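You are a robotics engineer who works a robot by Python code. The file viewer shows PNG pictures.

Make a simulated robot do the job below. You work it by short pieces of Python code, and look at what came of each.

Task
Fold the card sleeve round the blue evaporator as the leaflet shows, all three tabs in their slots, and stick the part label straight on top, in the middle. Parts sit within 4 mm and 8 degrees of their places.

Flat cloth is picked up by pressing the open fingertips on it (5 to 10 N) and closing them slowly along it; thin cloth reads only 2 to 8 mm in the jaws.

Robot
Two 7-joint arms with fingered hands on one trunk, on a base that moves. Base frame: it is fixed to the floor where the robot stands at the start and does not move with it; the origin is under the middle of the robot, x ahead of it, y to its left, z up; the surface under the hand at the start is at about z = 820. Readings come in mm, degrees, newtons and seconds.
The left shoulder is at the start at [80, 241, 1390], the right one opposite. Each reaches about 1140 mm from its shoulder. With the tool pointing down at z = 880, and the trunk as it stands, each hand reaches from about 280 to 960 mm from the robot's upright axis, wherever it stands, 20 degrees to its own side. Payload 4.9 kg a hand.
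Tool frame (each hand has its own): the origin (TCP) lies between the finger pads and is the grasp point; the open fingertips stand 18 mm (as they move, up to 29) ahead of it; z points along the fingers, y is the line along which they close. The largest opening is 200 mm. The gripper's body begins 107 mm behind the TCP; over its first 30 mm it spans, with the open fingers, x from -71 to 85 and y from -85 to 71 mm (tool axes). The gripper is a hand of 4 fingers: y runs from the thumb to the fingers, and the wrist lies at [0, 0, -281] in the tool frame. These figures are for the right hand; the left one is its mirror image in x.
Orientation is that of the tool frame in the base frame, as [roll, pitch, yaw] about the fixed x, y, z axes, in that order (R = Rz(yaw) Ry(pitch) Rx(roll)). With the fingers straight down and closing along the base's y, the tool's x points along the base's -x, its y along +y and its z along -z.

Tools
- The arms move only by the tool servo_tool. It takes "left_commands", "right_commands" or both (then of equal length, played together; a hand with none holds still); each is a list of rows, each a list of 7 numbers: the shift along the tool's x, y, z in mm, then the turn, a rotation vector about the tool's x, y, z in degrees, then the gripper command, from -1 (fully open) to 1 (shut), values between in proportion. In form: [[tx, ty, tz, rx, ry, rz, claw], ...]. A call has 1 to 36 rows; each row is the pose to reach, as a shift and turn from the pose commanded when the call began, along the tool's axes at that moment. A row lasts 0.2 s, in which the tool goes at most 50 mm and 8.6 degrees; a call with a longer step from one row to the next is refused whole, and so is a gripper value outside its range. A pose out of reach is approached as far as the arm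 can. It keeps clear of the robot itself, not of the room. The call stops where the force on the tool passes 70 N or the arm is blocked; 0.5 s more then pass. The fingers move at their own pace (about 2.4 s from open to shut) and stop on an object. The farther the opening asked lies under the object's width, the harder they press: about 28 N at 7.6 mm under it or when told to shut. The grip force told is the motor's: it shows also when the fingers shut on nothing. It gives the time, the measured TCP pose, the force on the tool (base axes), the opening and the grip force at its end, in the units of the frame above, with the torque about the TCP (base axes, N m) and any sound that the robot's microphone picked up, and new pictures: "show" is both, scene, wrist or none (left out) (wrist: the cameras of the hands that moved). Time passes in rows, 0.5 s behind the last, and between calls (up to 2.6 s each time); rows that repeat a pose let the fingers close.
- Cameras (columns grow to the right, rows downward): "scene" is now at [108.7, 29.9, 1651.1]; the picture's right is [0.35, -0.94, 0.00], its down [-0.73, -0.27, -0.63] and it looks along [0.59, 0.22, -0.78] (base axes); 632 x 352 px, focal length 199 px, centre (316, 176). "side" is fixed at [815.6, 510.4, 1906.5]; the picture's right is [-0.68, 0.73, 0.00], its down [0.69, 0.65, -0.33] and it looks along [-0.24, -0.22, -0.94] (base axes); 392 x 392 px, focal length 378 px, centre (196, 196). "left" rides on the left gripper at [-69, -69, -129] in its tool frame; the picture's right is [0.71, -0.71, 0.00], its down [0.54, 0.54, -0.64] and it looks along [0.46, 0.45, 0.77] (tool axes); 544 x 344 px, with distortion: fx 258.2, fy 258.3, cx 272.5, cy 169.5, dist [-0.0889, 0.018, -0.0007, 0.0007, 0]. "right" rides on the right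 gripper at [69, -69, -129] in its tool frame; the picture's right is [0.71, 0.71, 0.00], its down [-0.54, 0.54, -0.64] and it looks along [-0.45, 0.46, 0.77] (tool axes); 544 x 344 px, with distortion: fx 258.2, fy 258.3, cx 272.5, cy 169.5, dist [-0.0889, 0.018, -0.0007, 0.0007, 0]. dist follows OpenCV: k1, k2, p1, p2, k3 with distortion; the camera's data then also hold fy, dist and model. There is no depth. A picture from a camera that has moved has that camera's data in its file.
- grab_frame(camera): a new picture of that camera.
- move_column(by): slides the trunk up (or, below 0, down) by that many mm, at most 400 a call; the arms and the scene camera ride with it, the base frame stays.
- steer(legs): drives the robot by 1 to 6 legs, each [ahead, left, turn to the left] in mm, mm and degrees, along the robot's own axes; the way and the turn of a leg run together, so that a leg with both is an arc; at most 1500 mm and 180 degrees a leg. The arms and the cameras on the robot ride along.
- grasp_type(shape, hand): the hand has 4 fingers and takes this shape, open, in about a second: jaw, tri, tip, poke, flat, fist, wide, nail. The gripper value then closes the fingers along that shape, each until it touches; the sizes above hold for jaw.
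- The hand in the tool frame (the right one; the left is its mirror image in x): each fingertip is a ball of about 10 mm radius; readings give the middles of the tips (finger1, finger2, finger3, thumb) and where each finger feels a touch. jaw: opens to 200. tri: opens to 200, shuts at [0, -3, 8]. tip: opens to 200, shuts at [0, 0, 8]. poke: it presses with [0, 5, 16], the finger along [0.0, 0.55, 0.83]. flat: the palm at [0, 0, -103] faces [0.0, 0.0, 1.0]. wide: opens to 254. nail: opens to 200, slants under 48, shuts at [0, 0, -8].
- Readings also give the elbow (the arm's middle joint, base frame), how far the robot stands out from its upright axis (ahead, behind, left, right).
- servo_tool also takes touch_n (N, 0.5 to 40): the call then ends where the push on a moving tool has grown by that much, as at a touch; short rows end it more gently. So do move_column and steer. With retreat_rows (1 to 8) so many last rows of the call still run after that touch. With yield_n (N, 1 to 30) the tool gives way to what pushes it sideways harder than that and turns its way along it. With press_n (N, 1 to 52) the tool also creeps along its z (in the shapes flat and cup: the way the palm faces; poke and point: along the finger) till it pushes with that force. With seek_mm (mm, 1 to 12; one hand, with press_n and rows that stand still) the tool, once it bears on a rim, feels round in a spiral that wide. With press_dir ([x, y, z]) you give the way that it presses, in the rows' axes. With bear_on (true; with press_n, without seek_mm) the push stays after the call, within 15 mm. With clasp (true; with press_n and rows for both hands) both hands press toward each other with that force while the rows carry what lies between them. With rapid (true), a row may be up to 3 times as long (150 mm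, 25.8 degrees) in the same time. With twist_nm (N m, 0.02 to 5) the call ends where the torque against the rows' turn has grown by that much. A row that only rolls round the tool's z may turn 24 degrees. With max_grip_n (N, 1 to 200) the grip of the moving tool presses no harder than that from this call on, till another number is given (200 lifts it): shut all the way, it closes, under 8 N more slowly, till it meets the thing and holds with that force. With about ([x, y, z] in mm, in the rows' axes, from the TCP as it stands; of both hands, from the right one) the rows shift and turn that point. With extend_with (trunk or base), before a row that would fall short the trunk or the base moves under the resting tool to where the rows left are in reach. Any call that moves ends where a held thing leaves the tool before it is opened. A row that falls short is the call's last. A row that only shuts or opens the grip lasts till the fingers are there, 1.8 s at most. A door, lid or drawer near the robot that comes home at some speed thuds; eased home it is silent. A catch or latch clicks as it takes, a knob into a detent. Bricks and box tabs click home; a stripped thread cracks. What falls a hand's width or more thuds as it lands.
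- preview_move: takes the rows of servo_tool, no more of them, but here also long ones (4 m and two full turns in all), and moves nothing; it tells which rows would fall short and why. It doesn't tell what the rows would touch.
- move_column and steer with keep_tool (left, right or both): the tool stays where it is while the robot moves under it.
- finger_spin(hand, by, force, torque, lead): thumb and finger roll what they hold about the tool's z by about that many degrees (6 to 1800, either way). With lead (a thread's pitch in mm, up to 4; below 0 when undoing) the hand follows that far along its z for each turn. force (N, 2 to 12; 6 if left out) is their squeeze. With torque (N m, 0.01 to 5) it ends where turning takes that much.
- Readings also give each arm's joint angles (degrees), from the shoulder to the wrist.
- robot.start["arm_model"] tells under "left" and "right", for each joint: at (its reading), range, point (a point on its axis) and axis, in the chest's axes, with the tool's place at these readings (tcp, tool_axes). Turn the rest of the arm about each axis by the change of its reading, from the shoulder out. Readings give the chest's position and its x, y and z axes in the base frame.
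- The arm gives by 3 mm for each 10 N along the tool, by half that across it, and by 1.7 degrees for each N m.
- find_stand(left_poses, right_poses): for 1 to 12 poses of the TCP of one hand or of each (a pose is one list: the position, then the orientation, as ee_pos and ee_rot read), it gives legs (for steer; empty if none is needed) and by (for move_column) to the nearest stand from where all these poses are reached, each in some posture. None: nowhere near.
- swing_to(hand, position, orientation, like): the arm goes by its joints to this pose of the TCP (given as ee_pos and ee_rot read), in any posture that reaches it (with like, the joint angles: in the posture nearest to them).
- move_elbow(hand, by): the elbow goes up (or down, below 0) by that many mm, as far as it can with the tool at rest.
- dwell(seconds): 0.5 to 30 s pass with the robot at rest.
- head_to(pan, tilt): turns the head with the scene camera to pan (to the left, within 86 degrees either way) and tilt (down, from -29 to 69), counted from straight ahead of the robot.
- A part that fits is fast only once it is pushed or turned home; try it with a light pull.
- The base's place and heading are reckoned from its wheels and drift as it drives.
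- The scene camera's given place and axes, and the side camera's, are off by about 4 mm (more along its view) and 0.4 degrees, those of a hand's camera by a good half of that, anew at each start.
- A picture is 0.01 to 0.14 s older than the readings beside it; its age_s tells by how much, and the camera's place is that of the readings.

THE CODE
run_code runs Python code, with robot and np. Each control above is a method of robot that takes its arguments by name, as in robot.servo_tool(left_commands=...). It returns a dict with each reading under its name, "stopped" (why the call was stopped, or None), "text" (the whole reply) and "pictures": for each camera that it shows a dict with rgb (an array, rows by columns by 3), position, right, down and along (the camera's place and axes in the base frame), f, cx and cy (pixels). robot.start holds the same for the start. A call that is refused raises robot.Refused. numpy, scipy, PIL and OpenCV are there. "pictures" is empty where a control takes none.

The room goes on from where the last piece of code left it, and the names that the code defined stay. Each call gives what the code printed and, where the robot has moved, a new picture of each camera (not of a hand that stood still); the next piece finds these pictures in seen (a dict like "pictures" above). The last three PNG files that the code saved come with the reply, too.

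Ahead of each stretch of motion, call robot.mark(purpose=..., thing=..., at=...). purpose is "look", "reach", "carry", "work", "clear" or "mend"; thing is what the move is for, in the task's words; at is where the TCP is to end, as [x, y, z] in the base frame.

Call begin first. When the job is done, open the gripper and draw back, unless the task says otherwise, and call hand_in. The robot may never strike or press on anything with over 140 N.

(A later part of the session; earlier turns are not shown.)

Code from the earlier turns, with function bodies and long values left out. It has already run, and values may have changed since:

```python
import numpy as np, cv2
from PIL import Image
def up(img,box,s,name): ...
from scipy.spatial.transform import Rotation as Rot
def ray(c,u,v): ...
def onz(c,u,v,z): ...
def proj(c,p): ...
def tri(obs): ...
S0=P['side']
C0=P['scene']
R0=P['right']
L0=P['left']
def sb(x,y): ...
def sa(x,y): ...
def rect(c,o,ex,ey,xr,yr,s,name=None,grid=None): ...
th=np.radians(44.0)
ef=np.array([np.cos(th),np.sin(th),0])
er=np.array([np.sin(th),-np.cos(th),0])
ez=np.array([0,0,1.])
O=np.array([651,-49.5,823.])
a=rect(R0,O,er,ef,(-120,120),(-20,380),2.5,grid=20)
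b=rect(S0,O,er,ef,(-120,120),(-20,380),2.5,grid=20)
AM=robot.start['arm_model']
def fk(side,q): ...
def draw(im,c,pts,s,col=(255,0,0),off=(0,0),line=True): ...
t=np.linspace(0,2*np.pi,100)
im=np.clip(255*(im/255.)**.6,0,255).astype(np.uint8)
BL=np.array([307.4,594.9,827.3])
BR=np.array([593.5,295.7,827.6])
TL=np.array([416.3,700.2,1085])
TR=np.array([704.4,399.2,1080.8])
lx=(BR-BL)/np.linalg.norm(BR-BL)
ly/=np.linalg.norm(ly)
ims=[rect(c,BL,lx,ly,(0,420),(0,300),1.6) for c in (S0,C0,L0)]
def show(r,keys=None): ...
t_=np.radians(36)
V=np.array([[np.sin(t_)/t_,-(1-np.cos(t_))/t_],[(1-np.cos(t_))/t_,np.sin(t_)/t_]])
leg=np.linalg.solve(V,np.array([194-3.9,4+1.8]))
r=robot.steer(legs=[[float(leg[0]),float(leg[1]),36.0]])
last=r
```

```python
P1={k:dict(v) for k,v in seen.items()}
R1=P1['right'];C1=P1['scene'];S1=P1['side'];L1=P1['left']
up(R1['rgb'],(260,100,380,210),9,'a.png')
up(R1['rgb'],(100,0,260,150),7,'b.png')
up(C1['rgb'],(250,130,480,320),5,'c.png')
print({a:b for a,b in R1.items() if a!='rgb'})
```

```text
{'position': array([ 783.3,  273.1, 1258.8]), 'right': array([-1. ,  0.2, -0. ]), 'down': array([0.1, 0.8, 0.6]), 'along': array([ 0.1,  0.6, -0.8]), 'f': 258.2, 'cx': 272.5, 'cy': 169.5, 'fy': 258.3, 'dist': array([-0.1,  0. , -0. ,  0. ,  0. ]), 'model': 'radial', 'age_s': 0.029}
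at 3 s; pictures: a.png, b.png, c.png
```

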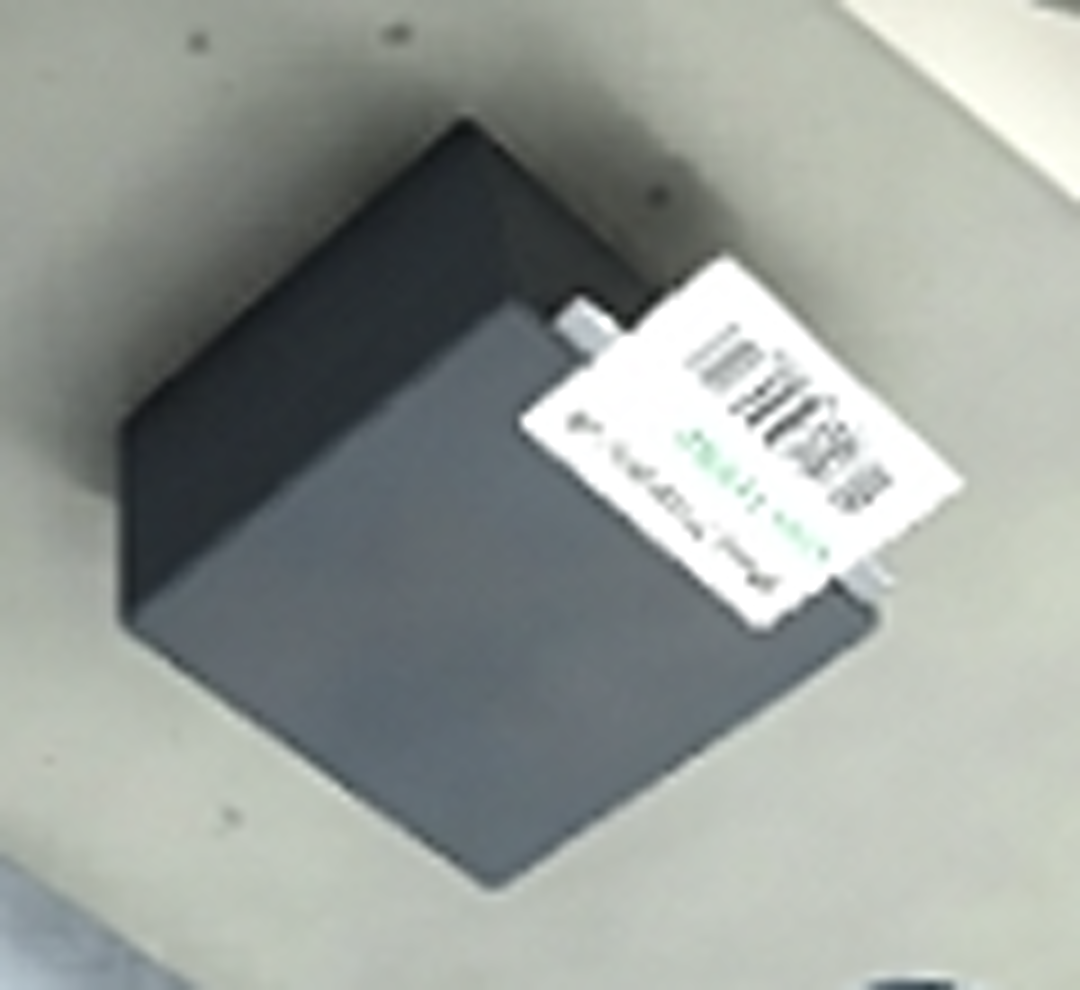

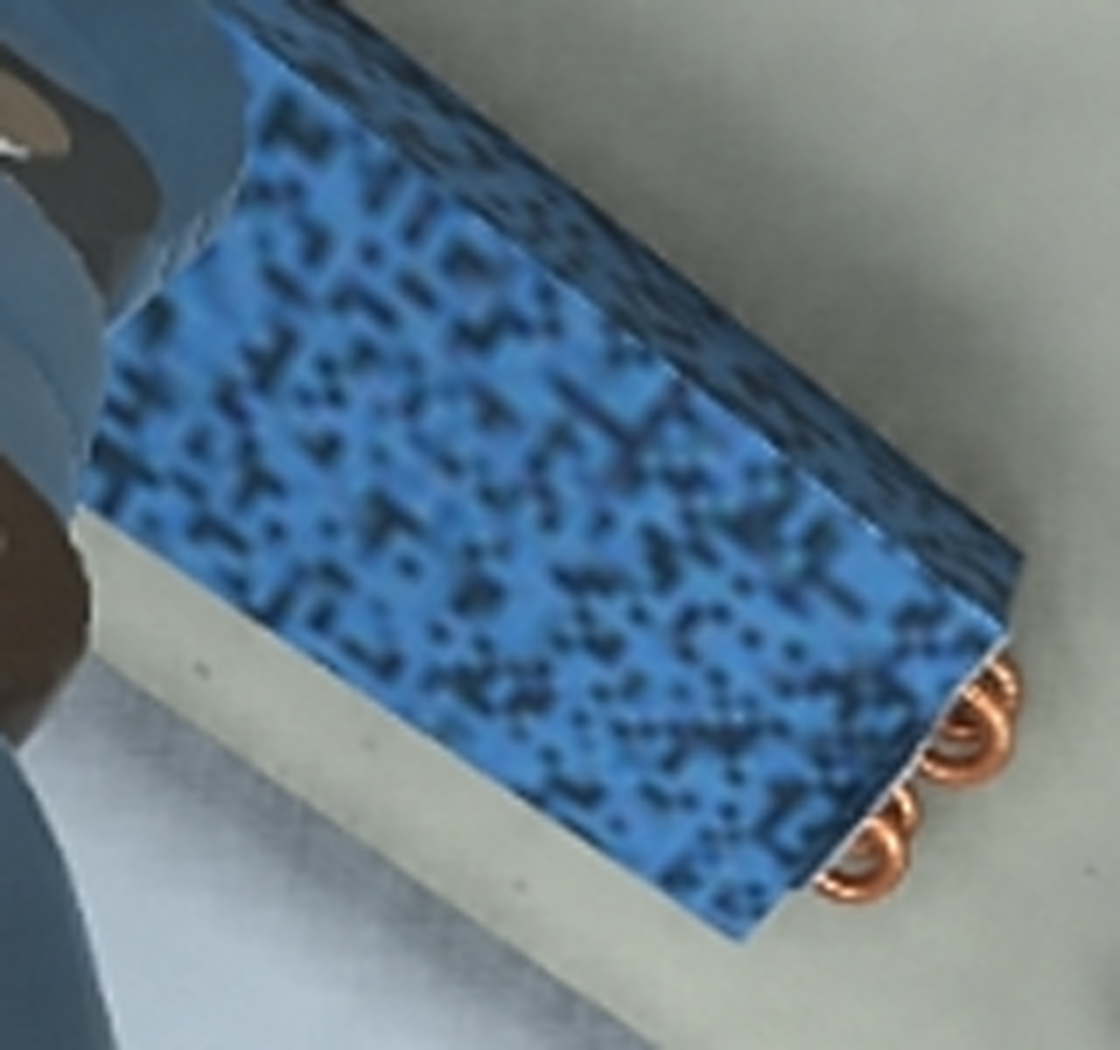

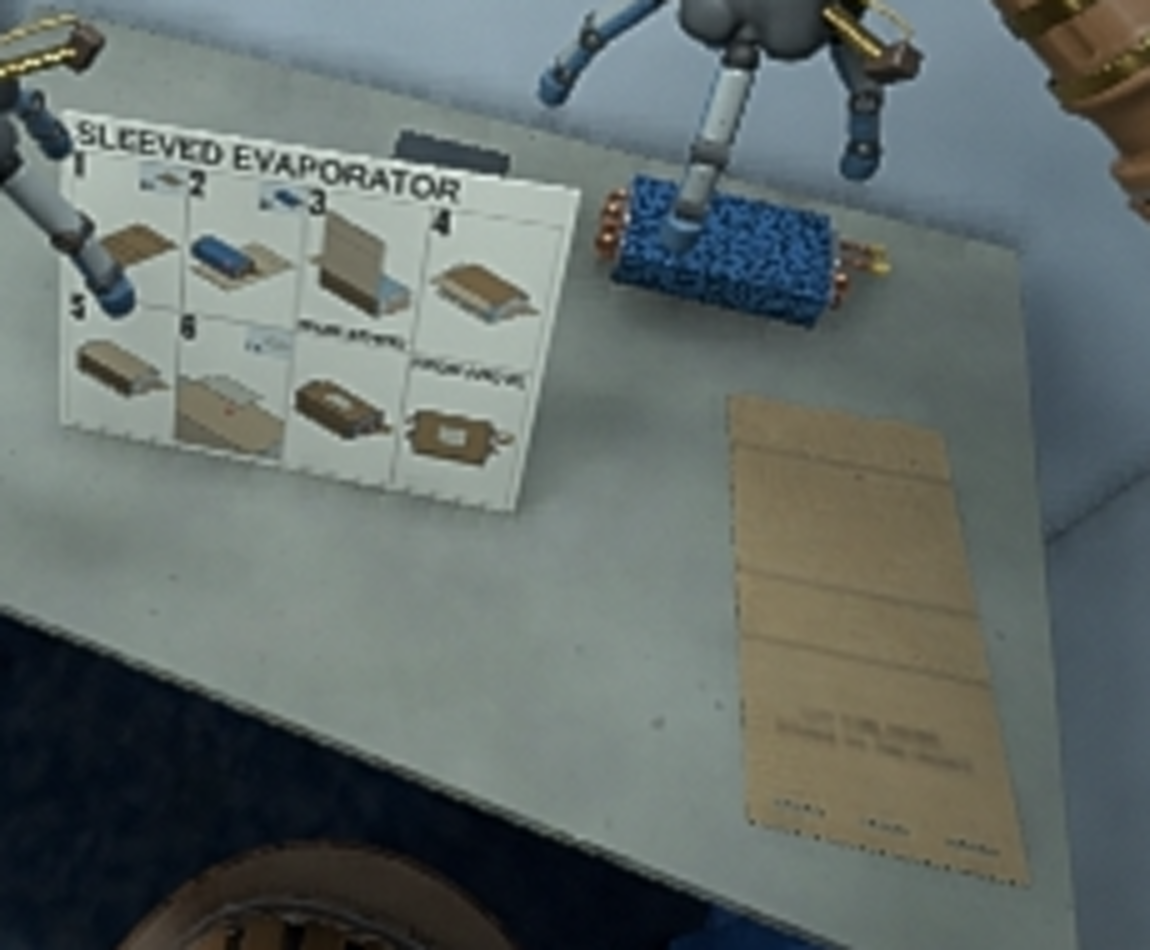

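```python
def Z(c,box,s): return lambda x,y:(c,box[0]+(x+.5)/s-.5,box[1]+(y+.5)/s-.5)
ra=Z(R1,(260,100),9);rb=Z(R1,(100,0),7);cc=Z(C1,(250,130),5)
sB=Z(S0,(190,270),9);sC=Z(S0,(50,290),8);r0=Z(R0,(200,0),4)
def sl(p): d=np.array(p)-O;return np.array([d@er,d@ef,p[2]])
print('label')
lab={}
for n,o in dict(FR=[ra(727,250),sB(323,212)],FL=[ra(966,482),sB(594,241)],BR=[ra(517,421),sB(308,401)],BL=[ra(762,634),sB(580,431)]).items():
    p,e=tri(o);lab[n]=p;print(n,p,e,sl(p))
print('disp')
for n,o in dict(FR=[ra(510,298),sB(243,325)],FL=[ra(882,620),sB(658,372)],BR=[ra(128,625),sB(212,735)],BL=[ra(493,892),sB(637,782)]).items():
    p,e=tri(o);print(n,p,e,sl(p))
print('disp bottom',sl(onz(*ra(465,115),820)),sl(onz(*ra(120,432),820)))
print('evap')
for n,o in dict(FL=[rb(1005,635),sC(927,199),cc(620,250)],BL=[rb(742,942),sC(884,572),cc(637,176)],FR=[sC(311,149),r0(338,908),cc(826,290)],BR=[sC(250,515),r0(324,1010),cc(830,213)]).items():
    p,e=tri(o);print(n,p,e,sl(p),[sl(onz(*a,870)) for a in o])
print('bottom',sl(onz(*rb(1025,557),820)),sl(onz(*r0(342,848),820)))
print('sleeve by scene',[sl(onz(*cc(*a),823)) for a in [(750,822),(1027,884),(729,393),(942,432)]])
```

```text
label
FR [706.4 509.3 884.8] [5.8, 5.8] [-363.4  428.   884.8]
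FL [658.7 572.9 883.3] [6.2, 6.2] [-442.3  437.9  883.3]
BR [748.4 540.4 886.1] [5.4, 5.4] [-356.7  479.9  886.1]
BL [701.6 603.  887. ] [5.5, 5.5] [-434.2  489.6  887. ]
disp
FR [746.5 512.8 885.1] [6.4, 6.4] [-338.2  459.4  885.1]
FL [673.8 609.9 879.8] [6.3, 6.3] [-458.6  474.5  879.8]
BR [832.5 579.1 884.9] [5.3, 5.3] [-326.   567.2  884.9]
BL [762.4 673.9 884.2] [6.6, 6.6] [-443.   582.6  884.2]
disp bottom [-330.  461.  820.] [-318.2  568.2  820. ]
evap
FL [853.  427.3 868.5] [6.6, 6.7, 0.8] [-202.7  476.5  868.5] [array([-196.1,  477.8,  870. ]), array([-208.9,  473.9,  870. ]), array([-203.1,  476.3,  870. ])]
BL [942.4 494.1 864. ] [4.5, 7.5, 3.4] [-188.6  587.3  864. ] [array([-183.9,  585.4,  870. ]), array([-196.6,  585.8,  870. ]), array([-186.6,  580.8,  870. ])]
FR [976.5 272.7 869.7] [3.0, 4.5, 6.0] [ -5.7 458.  869.7] [array([ -6.3, 455.1, 870. ]), array([ -2.2, 452.3, 870. ]), array([ -7.3, 464.6, 870. ])]
BR [1060.4  339.9  871.3] [1.2, 2.6, 2.8] [  4.3 565.  871.3] [array([  4.3, 566.1, 870. ]), array([  1.8, 565.1, 870. ]), array([  8. , 566.5, 870. ])]
bottom [-196.7  478.   820. ] [ -6.5 454.9 820. ]
sleeve by scene [array([-94.2,  -0.2, 823. ]), array([ 93.5,  -2. , 823. ]), array([-89.6, 360.7, 823. ]), array([100.8, 356.2, 823. ])]
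at 3 s; pictures: none, as the robot has not moved
```

```python
from scipy.spatial.transform import Slerp
from scipy.interpolate import CubicSpline, PchipInterpolator
def W(e,f,z): return O*np.array([1,1,0])+e*er+f*ef+z*ez
def rpy(a): return Rot.from_euler('xyz',a,degrees=True)
def Rz(a): return Rot.from_rotvec([0,0,np.radians(a)])
def Rax(ax,a): return Rot.from_rotvec(np.array(ax)/np.linalg.norm(ax)*np.radians(a))
DOWN=rpy([180,0,180])
def meas(side,r=None):
    r=r or last
    return np.array(r[side+'_ee_pos'],float),rpy(r[side+'_ee_rot'])
cmd={s:meas(s) for s in('left','right')};claw={'left':-1.,'right':-1.}
def path(side,wps,v=40,w=7.5,n=None,ease=True,start=None):
    """wps: list of (pos,Rot or None,claw or None); smooth path through them -> list of poses"""
    p0,r0_=start or cmd[side];ps=[p0];rs=[r0_];cs=[claw[side]]
    for p,r,c in wps:
        ps.append(np.array(p,float) if p is not None else ps[-1]);rs.append(r if r is not None else rs[-1]);cs.append(c if c is not None else cs[-1])
    d=[max(np.linalg.norm(ps[i+1]-ps[i])/v,np.degrees((rs[i+1]*rs[i].inv()).magnitude())/w,1e-3) for i in range(len(ps)-1)]
    s=np.r_[0,np.cumsum(d)]
    fp=PchipInterpolator(s,np.array(ps)) if len(ps)>2 else (lambda t:ps[0]+(ps[1]-ps[0])*t/s[1])
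    fr=Slerp(s,Rot.concatenate(rs))
    N=n or max(1,int(np.ceil(s[-1]+(1 if ease and s[-1]>2 else 0))))
    while True:
        wt=np.ones(N)
        if ease and N>3: wt[0]=wt[-1]=.5
        ts=np.minimum(np.cumsum(wt)/wt.sum()*s[-1],s[-1])
        out=[(np.array(fp(t)),fr(t),float(np.interp(t,s,cs))) for t in ts]
        pp=[(p0,r0_,0)]+out
        if n or all(np.linalg.norm(pp[i+1][0]-pp[i][0])<49 and np.degrees((pp[i+1][1]*pp[i][1].inv()).magnitude())<8.5 for i in range(N)): return out
        N+=1
def rows(side,poses):
    p0,r0_=cmd[side]
    return [[float(x) for x in np.r_[r0_.inv().apply(p-p0),np.degrees((r0_.inv()*r).as_rotvec()),np.clip(c,-1,1)]] for p,r,c in poses]
def brief(r,sides):
    print('t',r['time_s'],'stopped:',r['stopped'])
    for s in sides:
        p,R_=meas(s,r);F=np.array(r[s+'_wrist_force'])
        print(s,'pos',p,'sl',sl(p),'rot',r[s+'_ee_rot'],'F(r,f,z)',np.array([F@er,F@ef,F[2]]),'M',r[s+'_moment'],'open',r[s+'_opening'],'grip',r[s+'_grasp_force'])
        print('   tips',r[s+'_fingertips'],'q',r[s+'_joint angles'],'elbow',r[s+'_elbow'])
    known=('time_s','trunk travel','robot x','stands out','chest','head pan')+tuple(s+'_'+k for s in('left','right') for k in('ee_','wrist_force:','moment:','opening','grasp_force','shape','fingertips','joint','elbow'))
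    for l in r['text'].split('\n'):
        if l.strip() and not l.startswith(known): print('   |',l)
def run(right=None,left=None,quiet=False,**kw):
    global last
    a={};ps={'right':right,'left':left}
    n=max(len(p) for p in ps.values() if p)
    for s,p in ps.items():
        if p: p=p+[p[-1]]*(n-len(p));a[s+'_commands']=rows(s,p)
    r=robot.servo_tool(**a,**kw);last=r
    for s,p in ps.items():
        if p:
            claw[s]=p[-1][2]
            m=meas(s)
            if r['stopped'] or 'press_n' in kw or 'yield_n' in kw or np.linalg.norm(m[0]-p[-1][0])>8: cmd[s]=m
            else: cmd[s]=p[-1][:2]
    if not quiet: brief(r,[s for s,p in ps.items() if p])
    return r
def prev(right=None,left=None):
    a={s+'_commands':rows(s,p) for s,p in(('right',right),('left',left)) if p}
    print(robot.preview_move(**a)['text'])
Rev=Rz(38.6-45)*DOWN
pe=W(-96,521,861)
pa=path('right',[(pe+[0,0,105],Rev,-1)])
print(len(pa));prev(right=pa+[(pe,Rev,-1)])
```

```text
7
every row is in reach
right fingertips at the last pose, as now bent (base frame): [[850.0, 391.0, 854.0], [971.0, 488.0, 855.0], [1067.0, 367.0, 855.0], [946.0, 270.0, 854.0]]
at 3 s; pictures: scene, side
```

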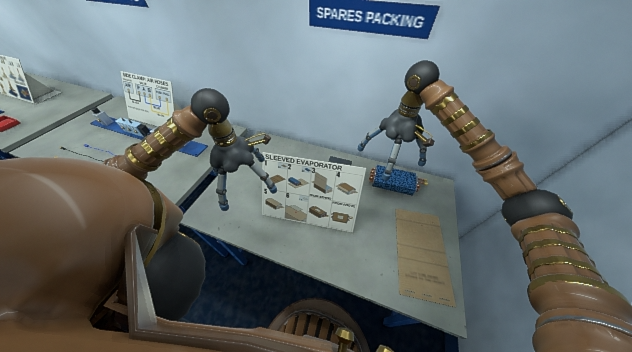

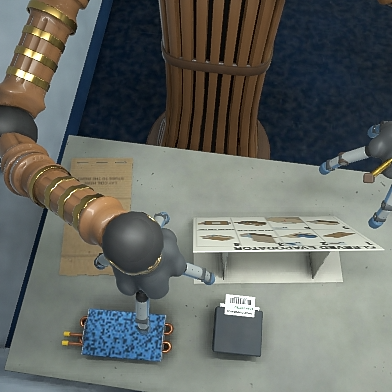

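```python
robot.mark(purpose='reach',thing='blue evaporator',at=[float(x) for x in pe])
r=run(right=pa)
```

```text
t 5.0 stopped: None
right pos [959.6 379.4 966.6] sl [-94.2 519.9 966.6] rot [179.7, 0.2, 173.7] F(r,f,z) [-0.7 -0.2  0.9] M [-0.04, 0.02, 0.03] open 200.1 grip 0.1
   tips [[108.8, -0.4, 8.3], [0.7, 109.6, 7.9], [-108.9, -0.7, 8.1], [-0.2, -109.8, 7.7]] q [21.3, 71.5, -78.5, 62.8, 68.2, -90.9, -10.0] elbow [803.6, -10.6, 1259.8]
   | right joints allow a turn about the tool's z of: [190.0, -160.0]
at 5 s; pictures: scene, right, side
```

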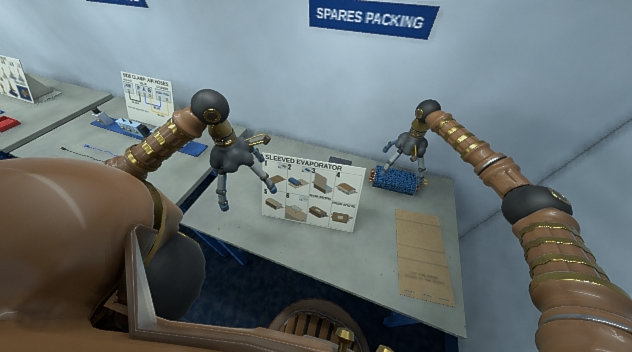

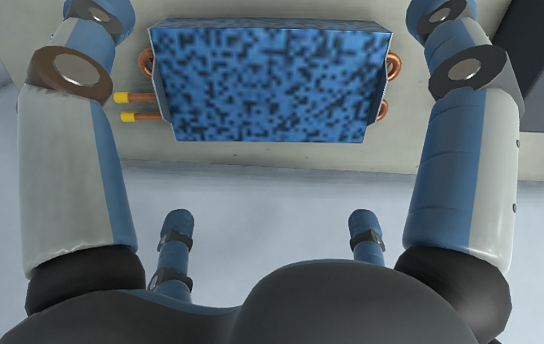

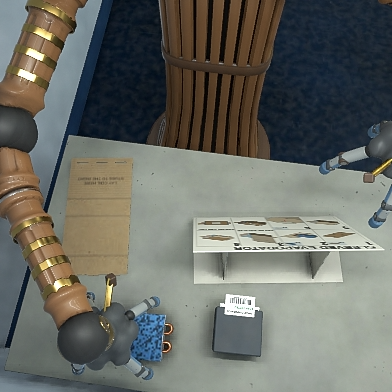

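```python
R2=dict(seen['right']);S2=dict(seen['side'])
up(R2['rgb'],(105,5,265,155),7,'a.png');up(R2['rgb'],(265,5,425,155),7,'b.png')
up(S2['rgb'],(40,265,190,392),7,'c.png')
```

```text
at 5 s; pictures: a.png, b.png, c.png
```

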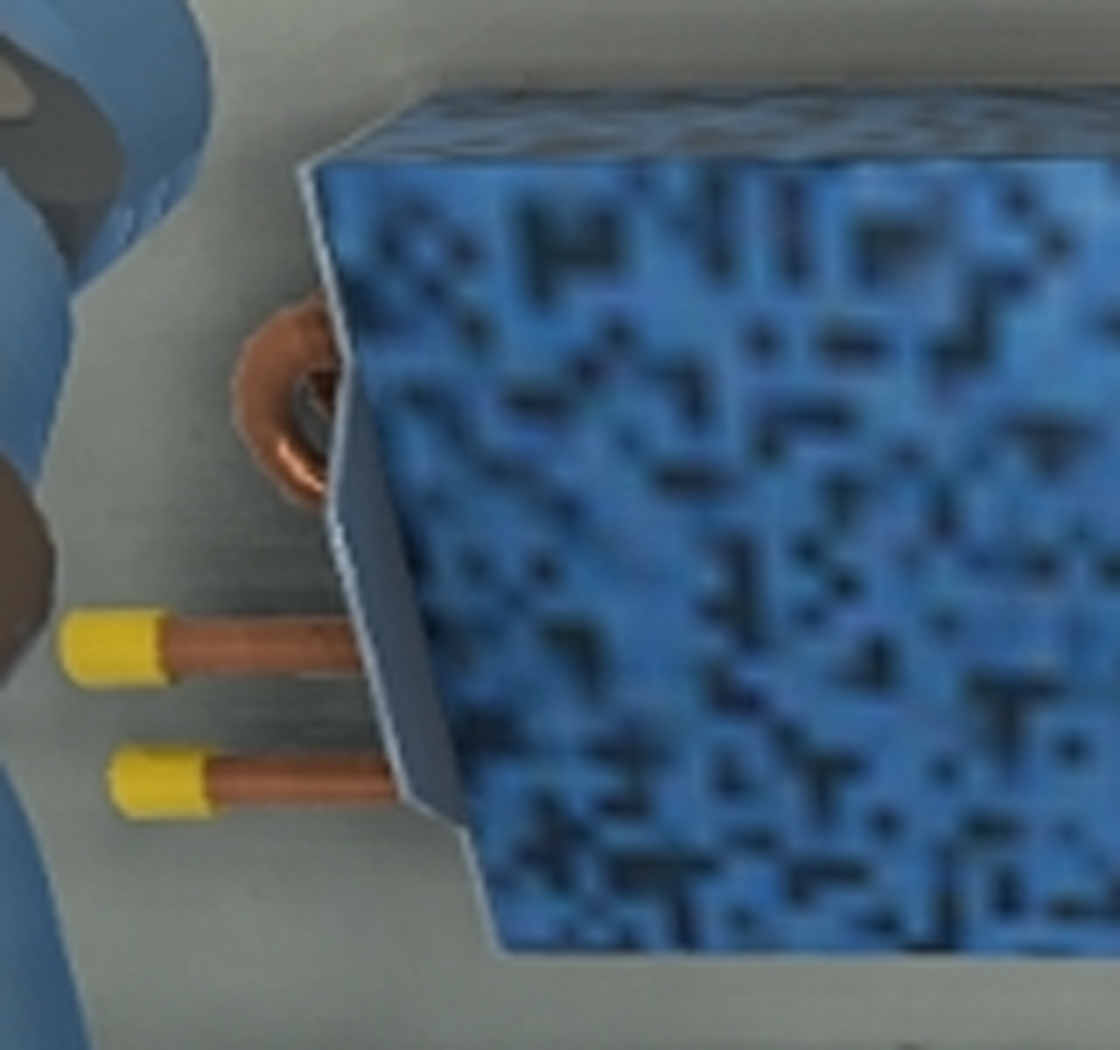

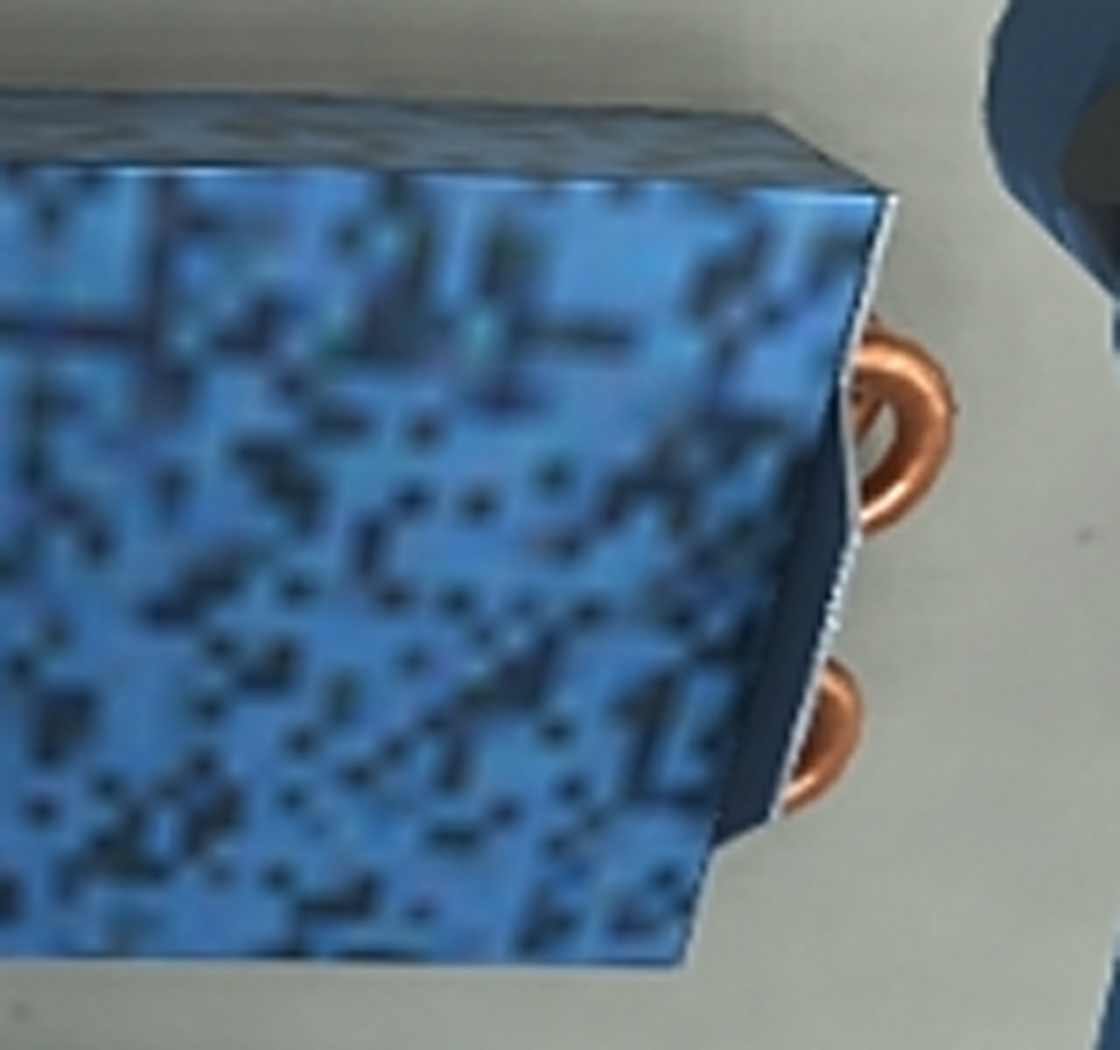

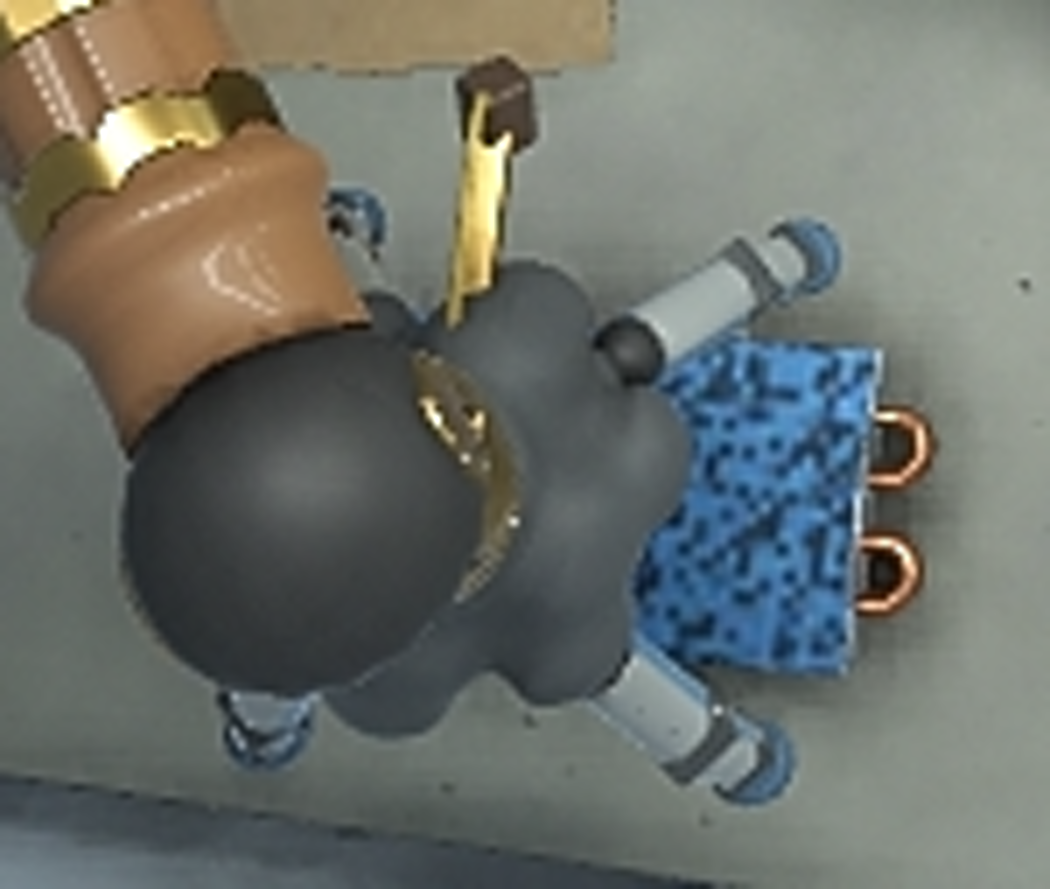

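```python
from scipy.optimize import least_squares
a2=Z(R2,(105,5),7);b2=Z(R2,(265,5),7)
# (sx,sy,top) -> observation ; outer corners incl. end plates
obs=[((1,-1,1),a2(298,165)),((1,1,1),a2(497,953)),((-1,-1,1),b2(897,192)),((-1,1,1),b2(690,966)),((1,-1,0),a2(438,88)),((-1,-1,0),b2(768,115))]
obs1=[((-1,-1,1),rb(1008,635)),((-1,1,1),rb(744,942)),((-1,-1,0),rb(1025,557))]
def boxpt(x,k):
    cx,cy,a,L,Wd,zt,zb=x;a=np.radians(a)
    u=np.array([np.sin(a),-np.cos(a),0]);v=np.array([np.cos(a),np.sin(a),0])
    return np.array([cx,cy,zt if k[2] else zb])+k[0]*L/2*u+k[1]*Wd/2*v
for ob,wz in((obs,5),(obs+obs1,0.01)):
    f=lambda x:np.r_[np.concatenate([proj(o[0],boxpt(x,k))[0]-o[1:] for k,o in ob]),wz*(x[6]-820)]
    s=least_squares(f,[958,380,38.6,203,110,870,820]);print(s.x,sl([s.x[0],s.x[1],0]),f(s.x))
# fingertips seen by side camera vs readings
p,R_=meas('right');c2=Z(S2,(40,265),7)
for tp,uv in zip(last['right_fingertips'],[(803,256),(757,762),(266,728),(348,224)]):
    q=p+R_.apply(tp);print(sl(q),sl(onz(*c2(*uv),q[2])))
```

```text
[960.7 377.9  37.9 201.2 110.3 869.4 820. ] [-92.3 519.7   0. ] [ 0.3  0.1 -0.2 -0.2  0.3  0.  -0.2  0.2 -0.2  0.2 -0.1 -0.4  0. ]
[958.1 376.   37.8 194.5 106.5 877.1 829.5] [-92.8 516.4   0. ] [ 0.4  0.1 -0.3 -0.2  0.4  0.2 -0.2  0.4 -0.2  0.2  0.1 -0.2 -0.1 -0.5  0.2 -0.1  0.  -0.4  0.1]
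[-177.6  450.2  957.9] [-188.3  445.6  957.9]
[-164.7  603.9  959.3] [-176.8  604.6  959.3]
[ -9.9 589.  958.9] [-16.  592.  958.9]
[-23.9 435.6 958.3] [-30.3 432.5 958.3]
at 5 s; pictures: none, as the robot has not moved
```

```python
Rev=Rz(37.9-45)*DOWN
pe=np.array([960.3,377.7,860.])
robot.mark(purpose='reach',thing='blue evaporator',at=[float(x) for x in pe])
pa=path('right',[(pe,Rev,-1)],v=30)
pa+=[(pe,Rev,-1),(pe,Rev,-0.4),(pe,Rev,-0.4)]
r=run(right=pa,max_grip_n=16)
```

```text
t 9.1 stopped: None
right pos [961.6 375.8 860. ] sl [-90.2 518.9 860. ] rot [-179.9, 0.3, 172.7] F(r,f,z) [ 1.6 -0.6 -2.1] M [-0.04, -0.14, -0.01] open 141.7 grip 0.0
   tips [[80.1, -3.8, 5.2], [-4.1, 91.9, 7.2], [-80.2, 0.9, 7.8], [0.0, -79.9, 8.6]] q [18.5, 65.9, -81.0, 54.1, 65.0, -82.7, -13.1] elbow [780.3, 3.3, 1214.5]
   | left_mean force: [-0.04, 0.0, 0.11]
   | right_mean force: [-1.24, -0.54, -0.19]
   | right_touch: [[75.3, 1.8, 4.4], [0.5, 86.1, 7.2], [-73.3, -4.8, 5.3], -]
   | right joints allow a turn about the tool's z of: [190.0, -160.0]
at 9 s; pictures: scene, right, side
```

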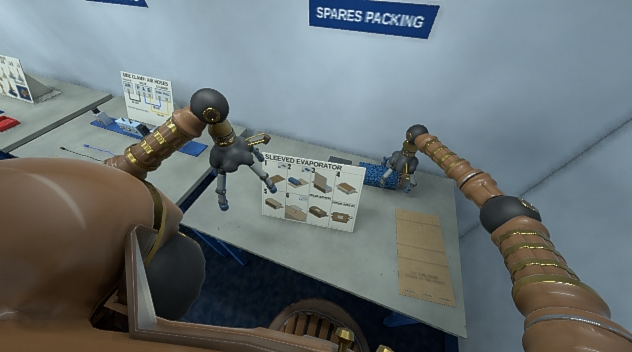

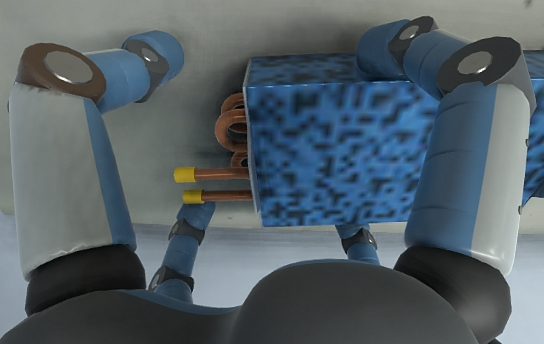

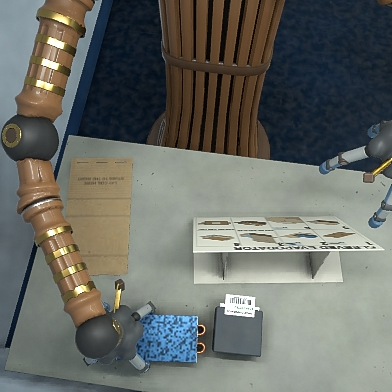

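```python
R3=dict(seen['right']);S3=dict(seen['side'])
a=cv2.resize(S2['rgb'][280:380,120:280],None,fx=6,fy=6,interpolation=cv2.INTER_CUBIC);b=cv2.resize(S3['rgb'][280:380,120:280],None,fx=6,fy=6,interpolation=cv2.INTER_CUBIC)
Image.fromarray(np.vstack([a,b])).save('a.png')
up(R3['rgb'],(150,10,430,260),4,'b.png')
g=lambda S:cv2.cvtColor(S['rgb'][290:365,212:275],cv2.COLOR_RGB2GRAY).astype(np.float32)
print(cv2.phaseCorrelate(g(S2),g(S3)))
print(last['text'])
```

```text
((0.0021592674862560557, 0.5019159161291782), 1.007696198572715)
time_s: 9.1
left_ee_pos: [307.1, 583.0, 1111.1]
left_ee_rot: [-179.8, 0.2, -145.5]
left_wrist_force: [-0.7, 0.5, 1.3]
left_mean force: [-0.04, 0.0, 0.11]
left_moment: [-0.02, 0.01, 0.01]
left_opening: 200.2
left_grasp_force: 0.0
left_shape: jaw
left_fingertips: [[-110.4, -0.4, 8.0], [0.5, 109.4, 7.9], [110.5, 0.1, 7.8], [0.4, -110.8, 8.4]]
left_joint angles: [-90.5, -66.5, 102.6, 139.9, 83.2, -115.3, 136.2]
left_elbow: [-70.0, 616.4, 1218.8]
right_ee_pos: [961.6, 375.8, 860.0]
right_ee_rot: [-179.9, 0.3, 172.7]
right_wrist_force: [0.7, -1.6, -2.1]
right_mean force: [-1.24, -0.54, -0.19]
right_moment: [-0.04, -0.14, -0.01]
right_opening: 141.7
right_grasp_force: 0.0
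right_shape: jaw
right_fingertips: [[80.1, -3.8, 5.2], [-4.1, 91.9, 7.2], [-80.2, 0.9, 7.8], [0.0, -79.9, 8.6]]
right_touch: [[75.3, 1.8, 4.4], [0.5, 86.1, 7.2], [-73.3, -4.8, 5.3], -]
right_joint angles: [18.5, 65.9, -81.0, 54.1, 65.0, -82.7, -13.1]
right_elbow: [780.3, 3.3, 1214.5]
right joints allow a turn about the tool's z of: [190.0, -160.0]
trunk travel left (down, up): [-408.0, 432.0]
robot x, y, heading: [197.0, 3.6, 34.2]
stands out: [932.0, 300.0, 748.0, 419.0]
chest position: [198.8, 10.2, 1390.5]
chest axes: [[0.8251, 0.5649, -0.0045], [-0.5649, 0.8251, -0.0015], [0.0029, 0.0037, 1.0]]
head pan, tilt: [20.6, 50.7]
at 9 s; pictures: a.png, b.png
```

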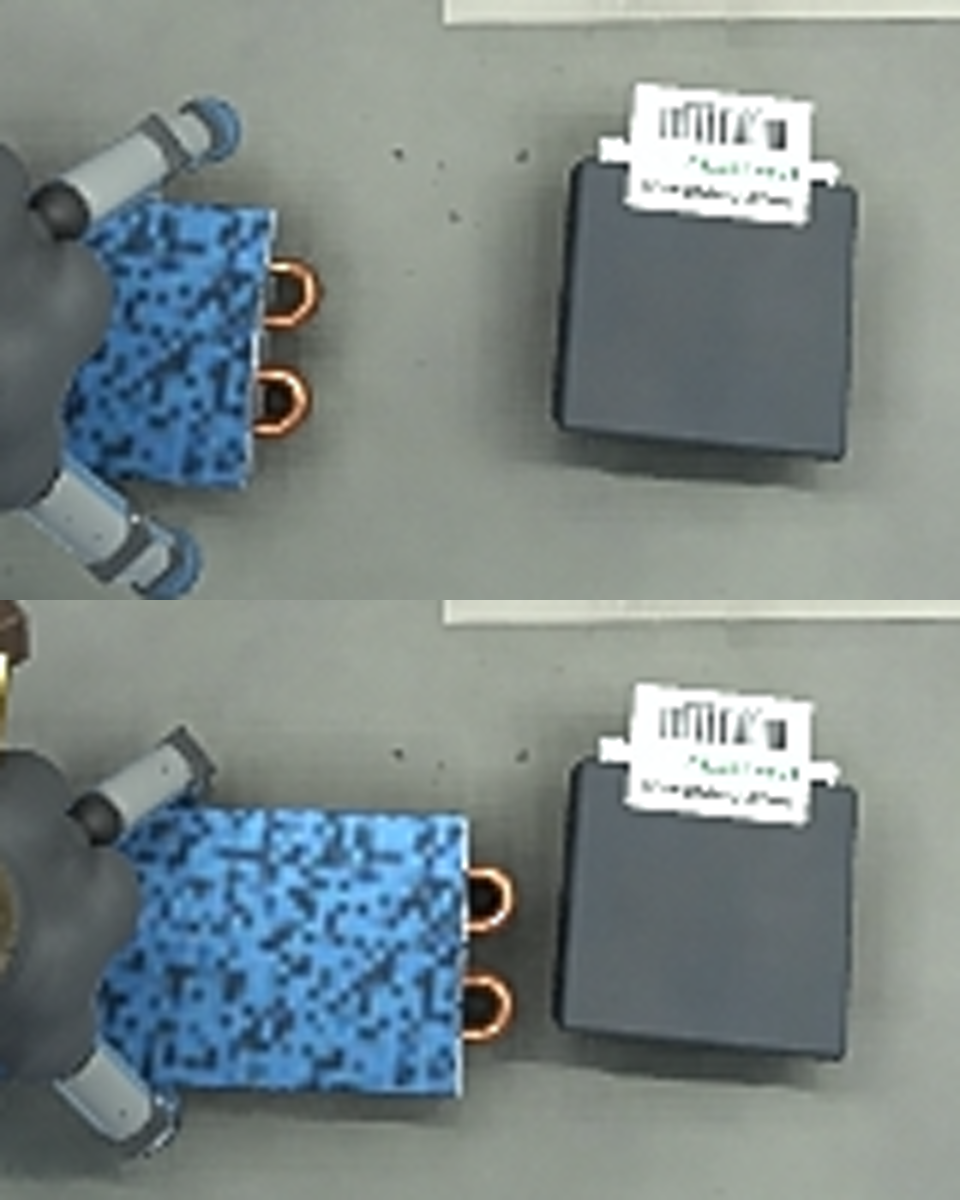

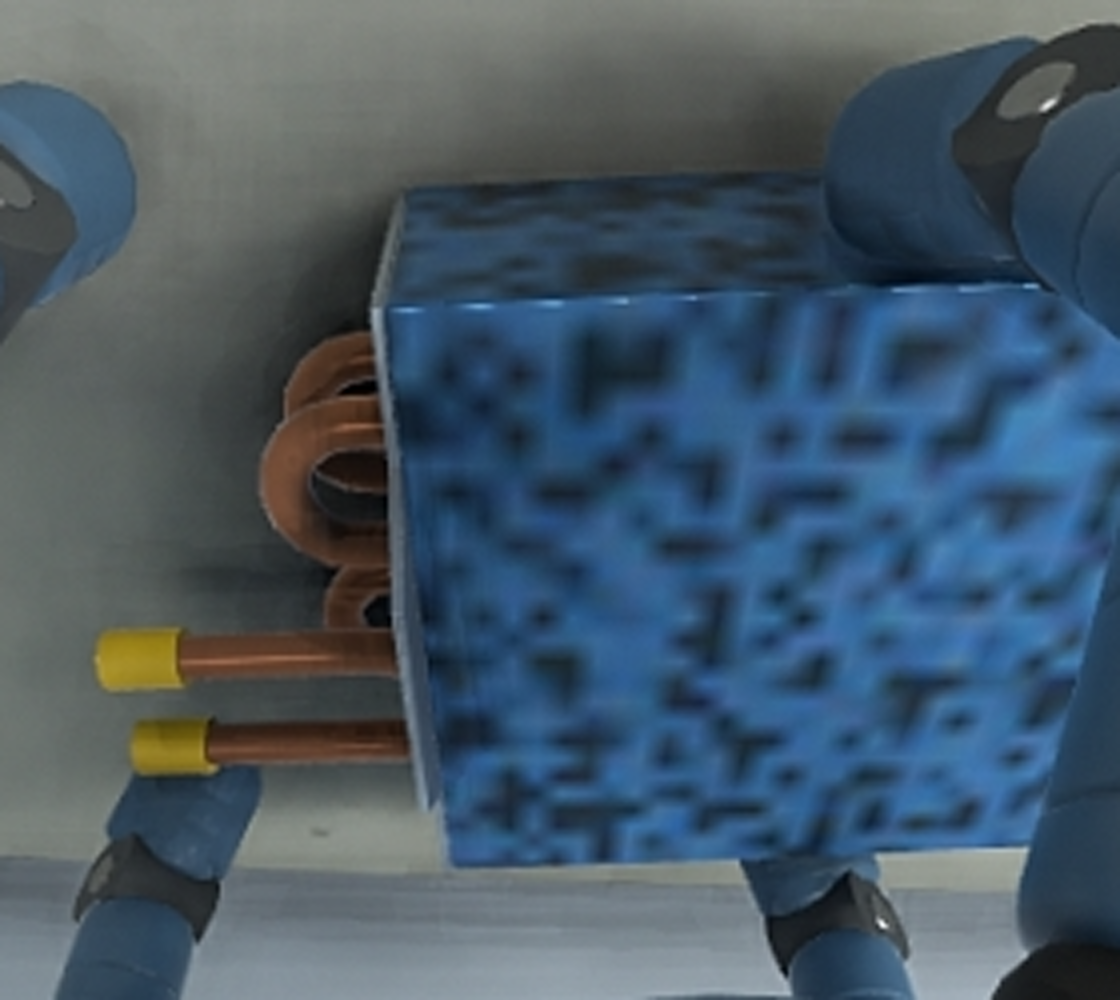

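```python
pt=cmd['right'][0]+50*er
robot.mark(purpose='mend',thing='blue evaporator',at=[float(x) for x in pt])
r=run(right=path('right',[(pt,None,None)],v=10))
```

```text
t 10.8 stopped: None
right pos [996.  340.5 862.2] sl [-40.9 519.1 862.2] rot [-179.7, -0.6, 172.6] F(r,f,z) [-1.3  0.1  1.6] M [-0.06, 0.34, -0.04] open 144.8 grip 0.1
   tips [[85.8, -3.6, 8.2], [-5.0, 84.4, 8.1], [-79.3, -0.2, 7.8], [0.0, -79.9, 8.6]] q [21.6, 66.6, -81.4, 52.7, 66.6, -82.6, -17.5] elbow [789.6, -17.8, 1218.1]
   | right_touch: [[81.1, 2.1, 8.6], [1.5, 79.9, 8.3], -, -]
   | right joints allow a turn about the tool's z of: [200.0, -150.0]
at 11 s; pictures: scene, right, side
```

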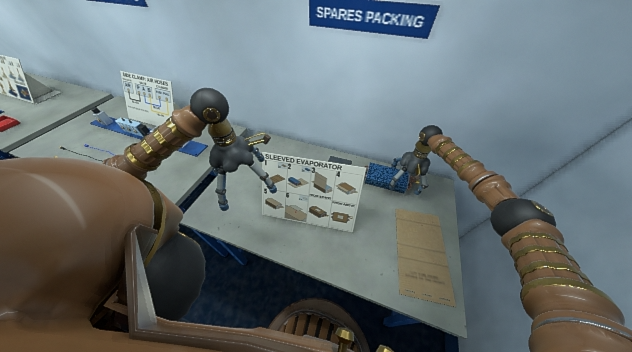

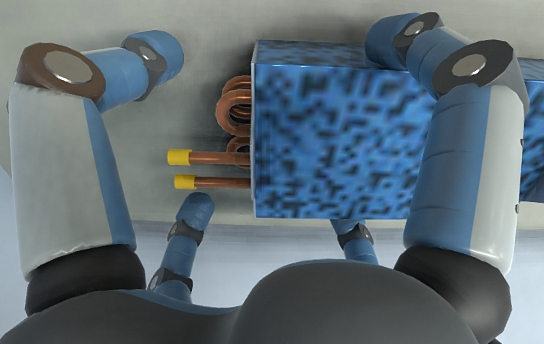

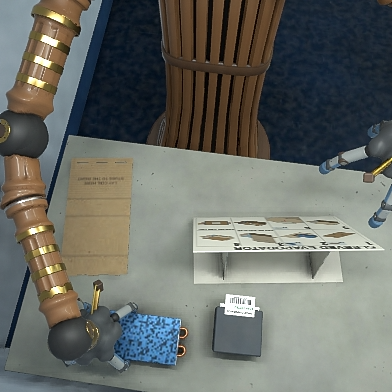

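```python
robot.mark(purpose='mend',thing='blue evaporator',at=[float(x) for x in cmd['right'][0]])
r=robot.grasp_type(shape='tip',hand='right');last=r;claw['right']=-1.;brief(r,['right'])
```

```text
t 11.7 stopped: None
right pos [994.4 339.7 859.8] sl [-41.4 517.4 859.8] rot [-179.9, -0.1, 172.8] F(r,f,z) [ 0.5  0.4 -0.5] M [0.01, -0.04, -0.01] open 196.5 grip 0.0
   tips [[139.3, -0.1, -7.1], [0.2, 110.3, 8.0], [-139.8, 0.0, -6.8], [-0.4, -108.0, 8.6]] q [22.0, 66.4, -81.7, 53.6, 66.2, -82.3, -17.0] elbow [788.5, -21.0, 1214.8]
at 12 s; pictures: scene, right, side
```

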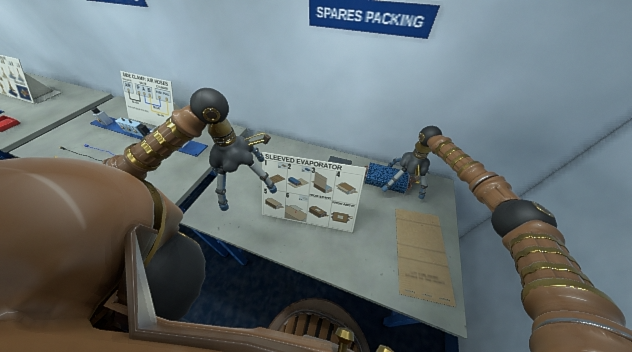

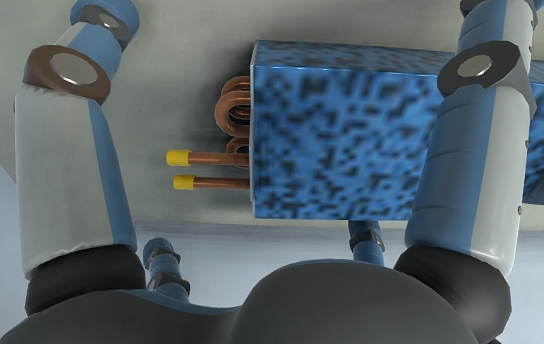

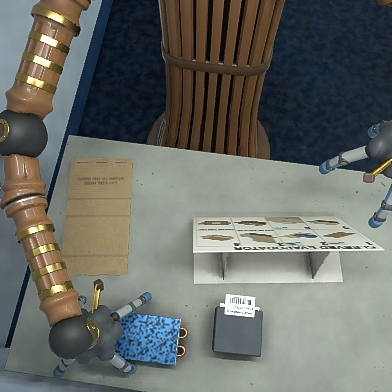

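```python
R4=dict(seen['right']);S4=dict(seen['side'])
up(R4['rgb'],(150,20,450,240),4,'a.png')
up(S4['rgb'],(90,290,200,380),9,'b.png')
print('stubs',[ (sl(tri(o)[0]),tri(o)[1]) for o in ([a2(112,648),r0(252,950),sC(135,350)],[a2(160,782),r0(250,970),sC(120,423)])])
print([sl(onz(*a2(60,648),z)) for z in (850,858,865)],[sl(onz(*a2(110,782),z)) for z in (850,858,865)])
```

```text
stubs [(array([ 52.1, 513.9, 859.8]), [5.2, 2.1, 4.1]), (array([ 54.1, 535.6, 860.4]), [5.3, 2.4, 4.0])]
[array([ 72.8, 515.9, 850. ]), array([ 67.1, 512.9, 858. ]), array([ 62.1, 510.2, 865. ])] [array([ 75.3, 538.4, 850. ]), array([ 69.5, 534.6, 858. ]), array([ 64.4, 531.3, 865. ])]
at 12 s; pictures: a.png, b.png
```

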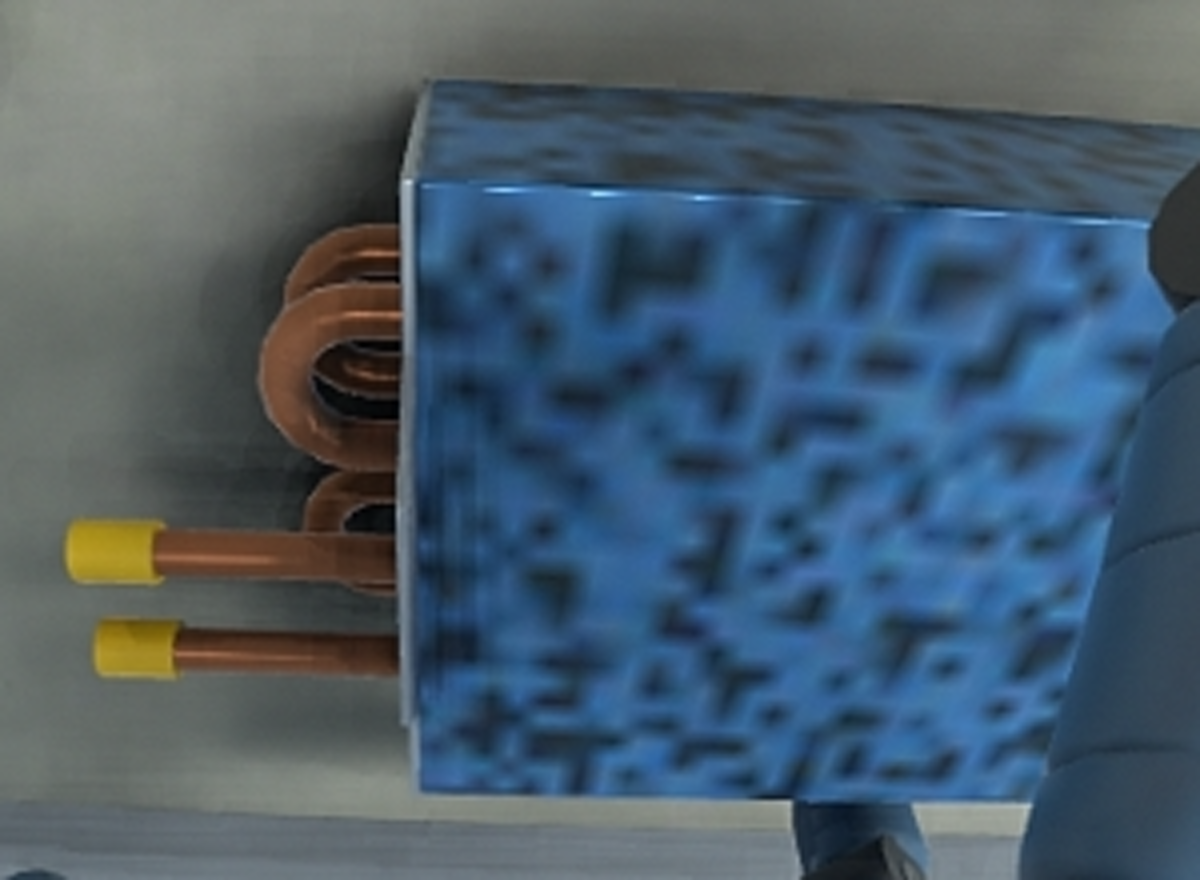

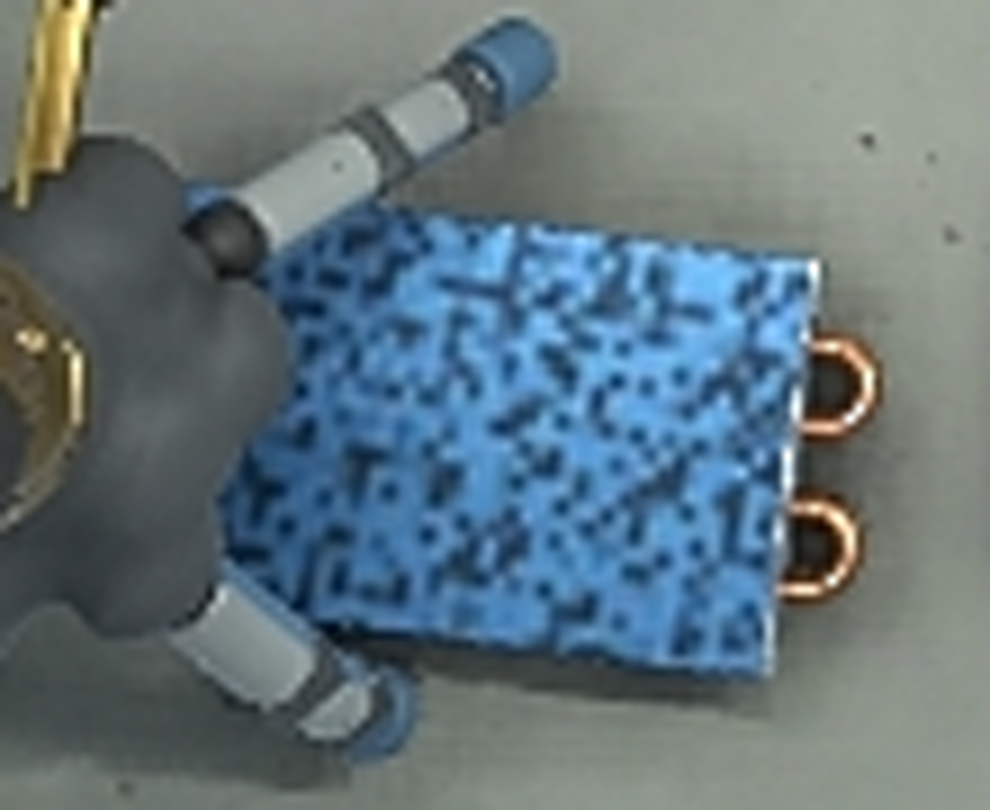

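```python
a4=Z(R4,(150,20),4);s4=Z(S4,(90,290),9)
zt=869.6
FRc=onz(*a4(403,180),zt);BRc=onz(*a4(409,791),zt);Fe=onz(*a4(1140,220),zt);Be=onz(*a4(1025,802),zt)
for a,b in((FRc,Fe),(BRc,Be)):
    d=a-b;print(np.degrees(np.arctan2(d[1],d[0]))+90)
print(np.linalg.norm(FRc-BRc),onz(*a4(428,80),820),FRc)
hd=35.6
d=FRc-Fe+BRc-Be;hd=np.degrees(np.arctan2(d[1],d[0]))+90
u=np.array([np.sin(np.radians(hd)),-np.cos(np.radians(hd)),0]);v=np.cross(ez,u)
ce=(FRc+BRc)/2-101*u;print(hd,ce,sl(ce))
print('side',sl((onz(*s4(822,260),870)+onz(*s4(772,680),870))/2+101.5*u))
for uv in((68,552),(96,648)):
    p=onz(*a4(*uv),858)-ce;print('stub end',p@u,p@v)
```

```text
35.71643479866138
35.575389818386476
108.42484539680758 [955.3 297.1 820. ] [955.3 296.6 869.6]
35.63653600917794 [940.7 410.  869.6] [-129.3  527.6  869.6]
side [-141.8  525.4  870. ]
stub end 157.28465395229202 10.583808952621524
stub end 157.08897477092364 31.89593507271246
at 12 s; pictures: none, as the robot has not moved
```

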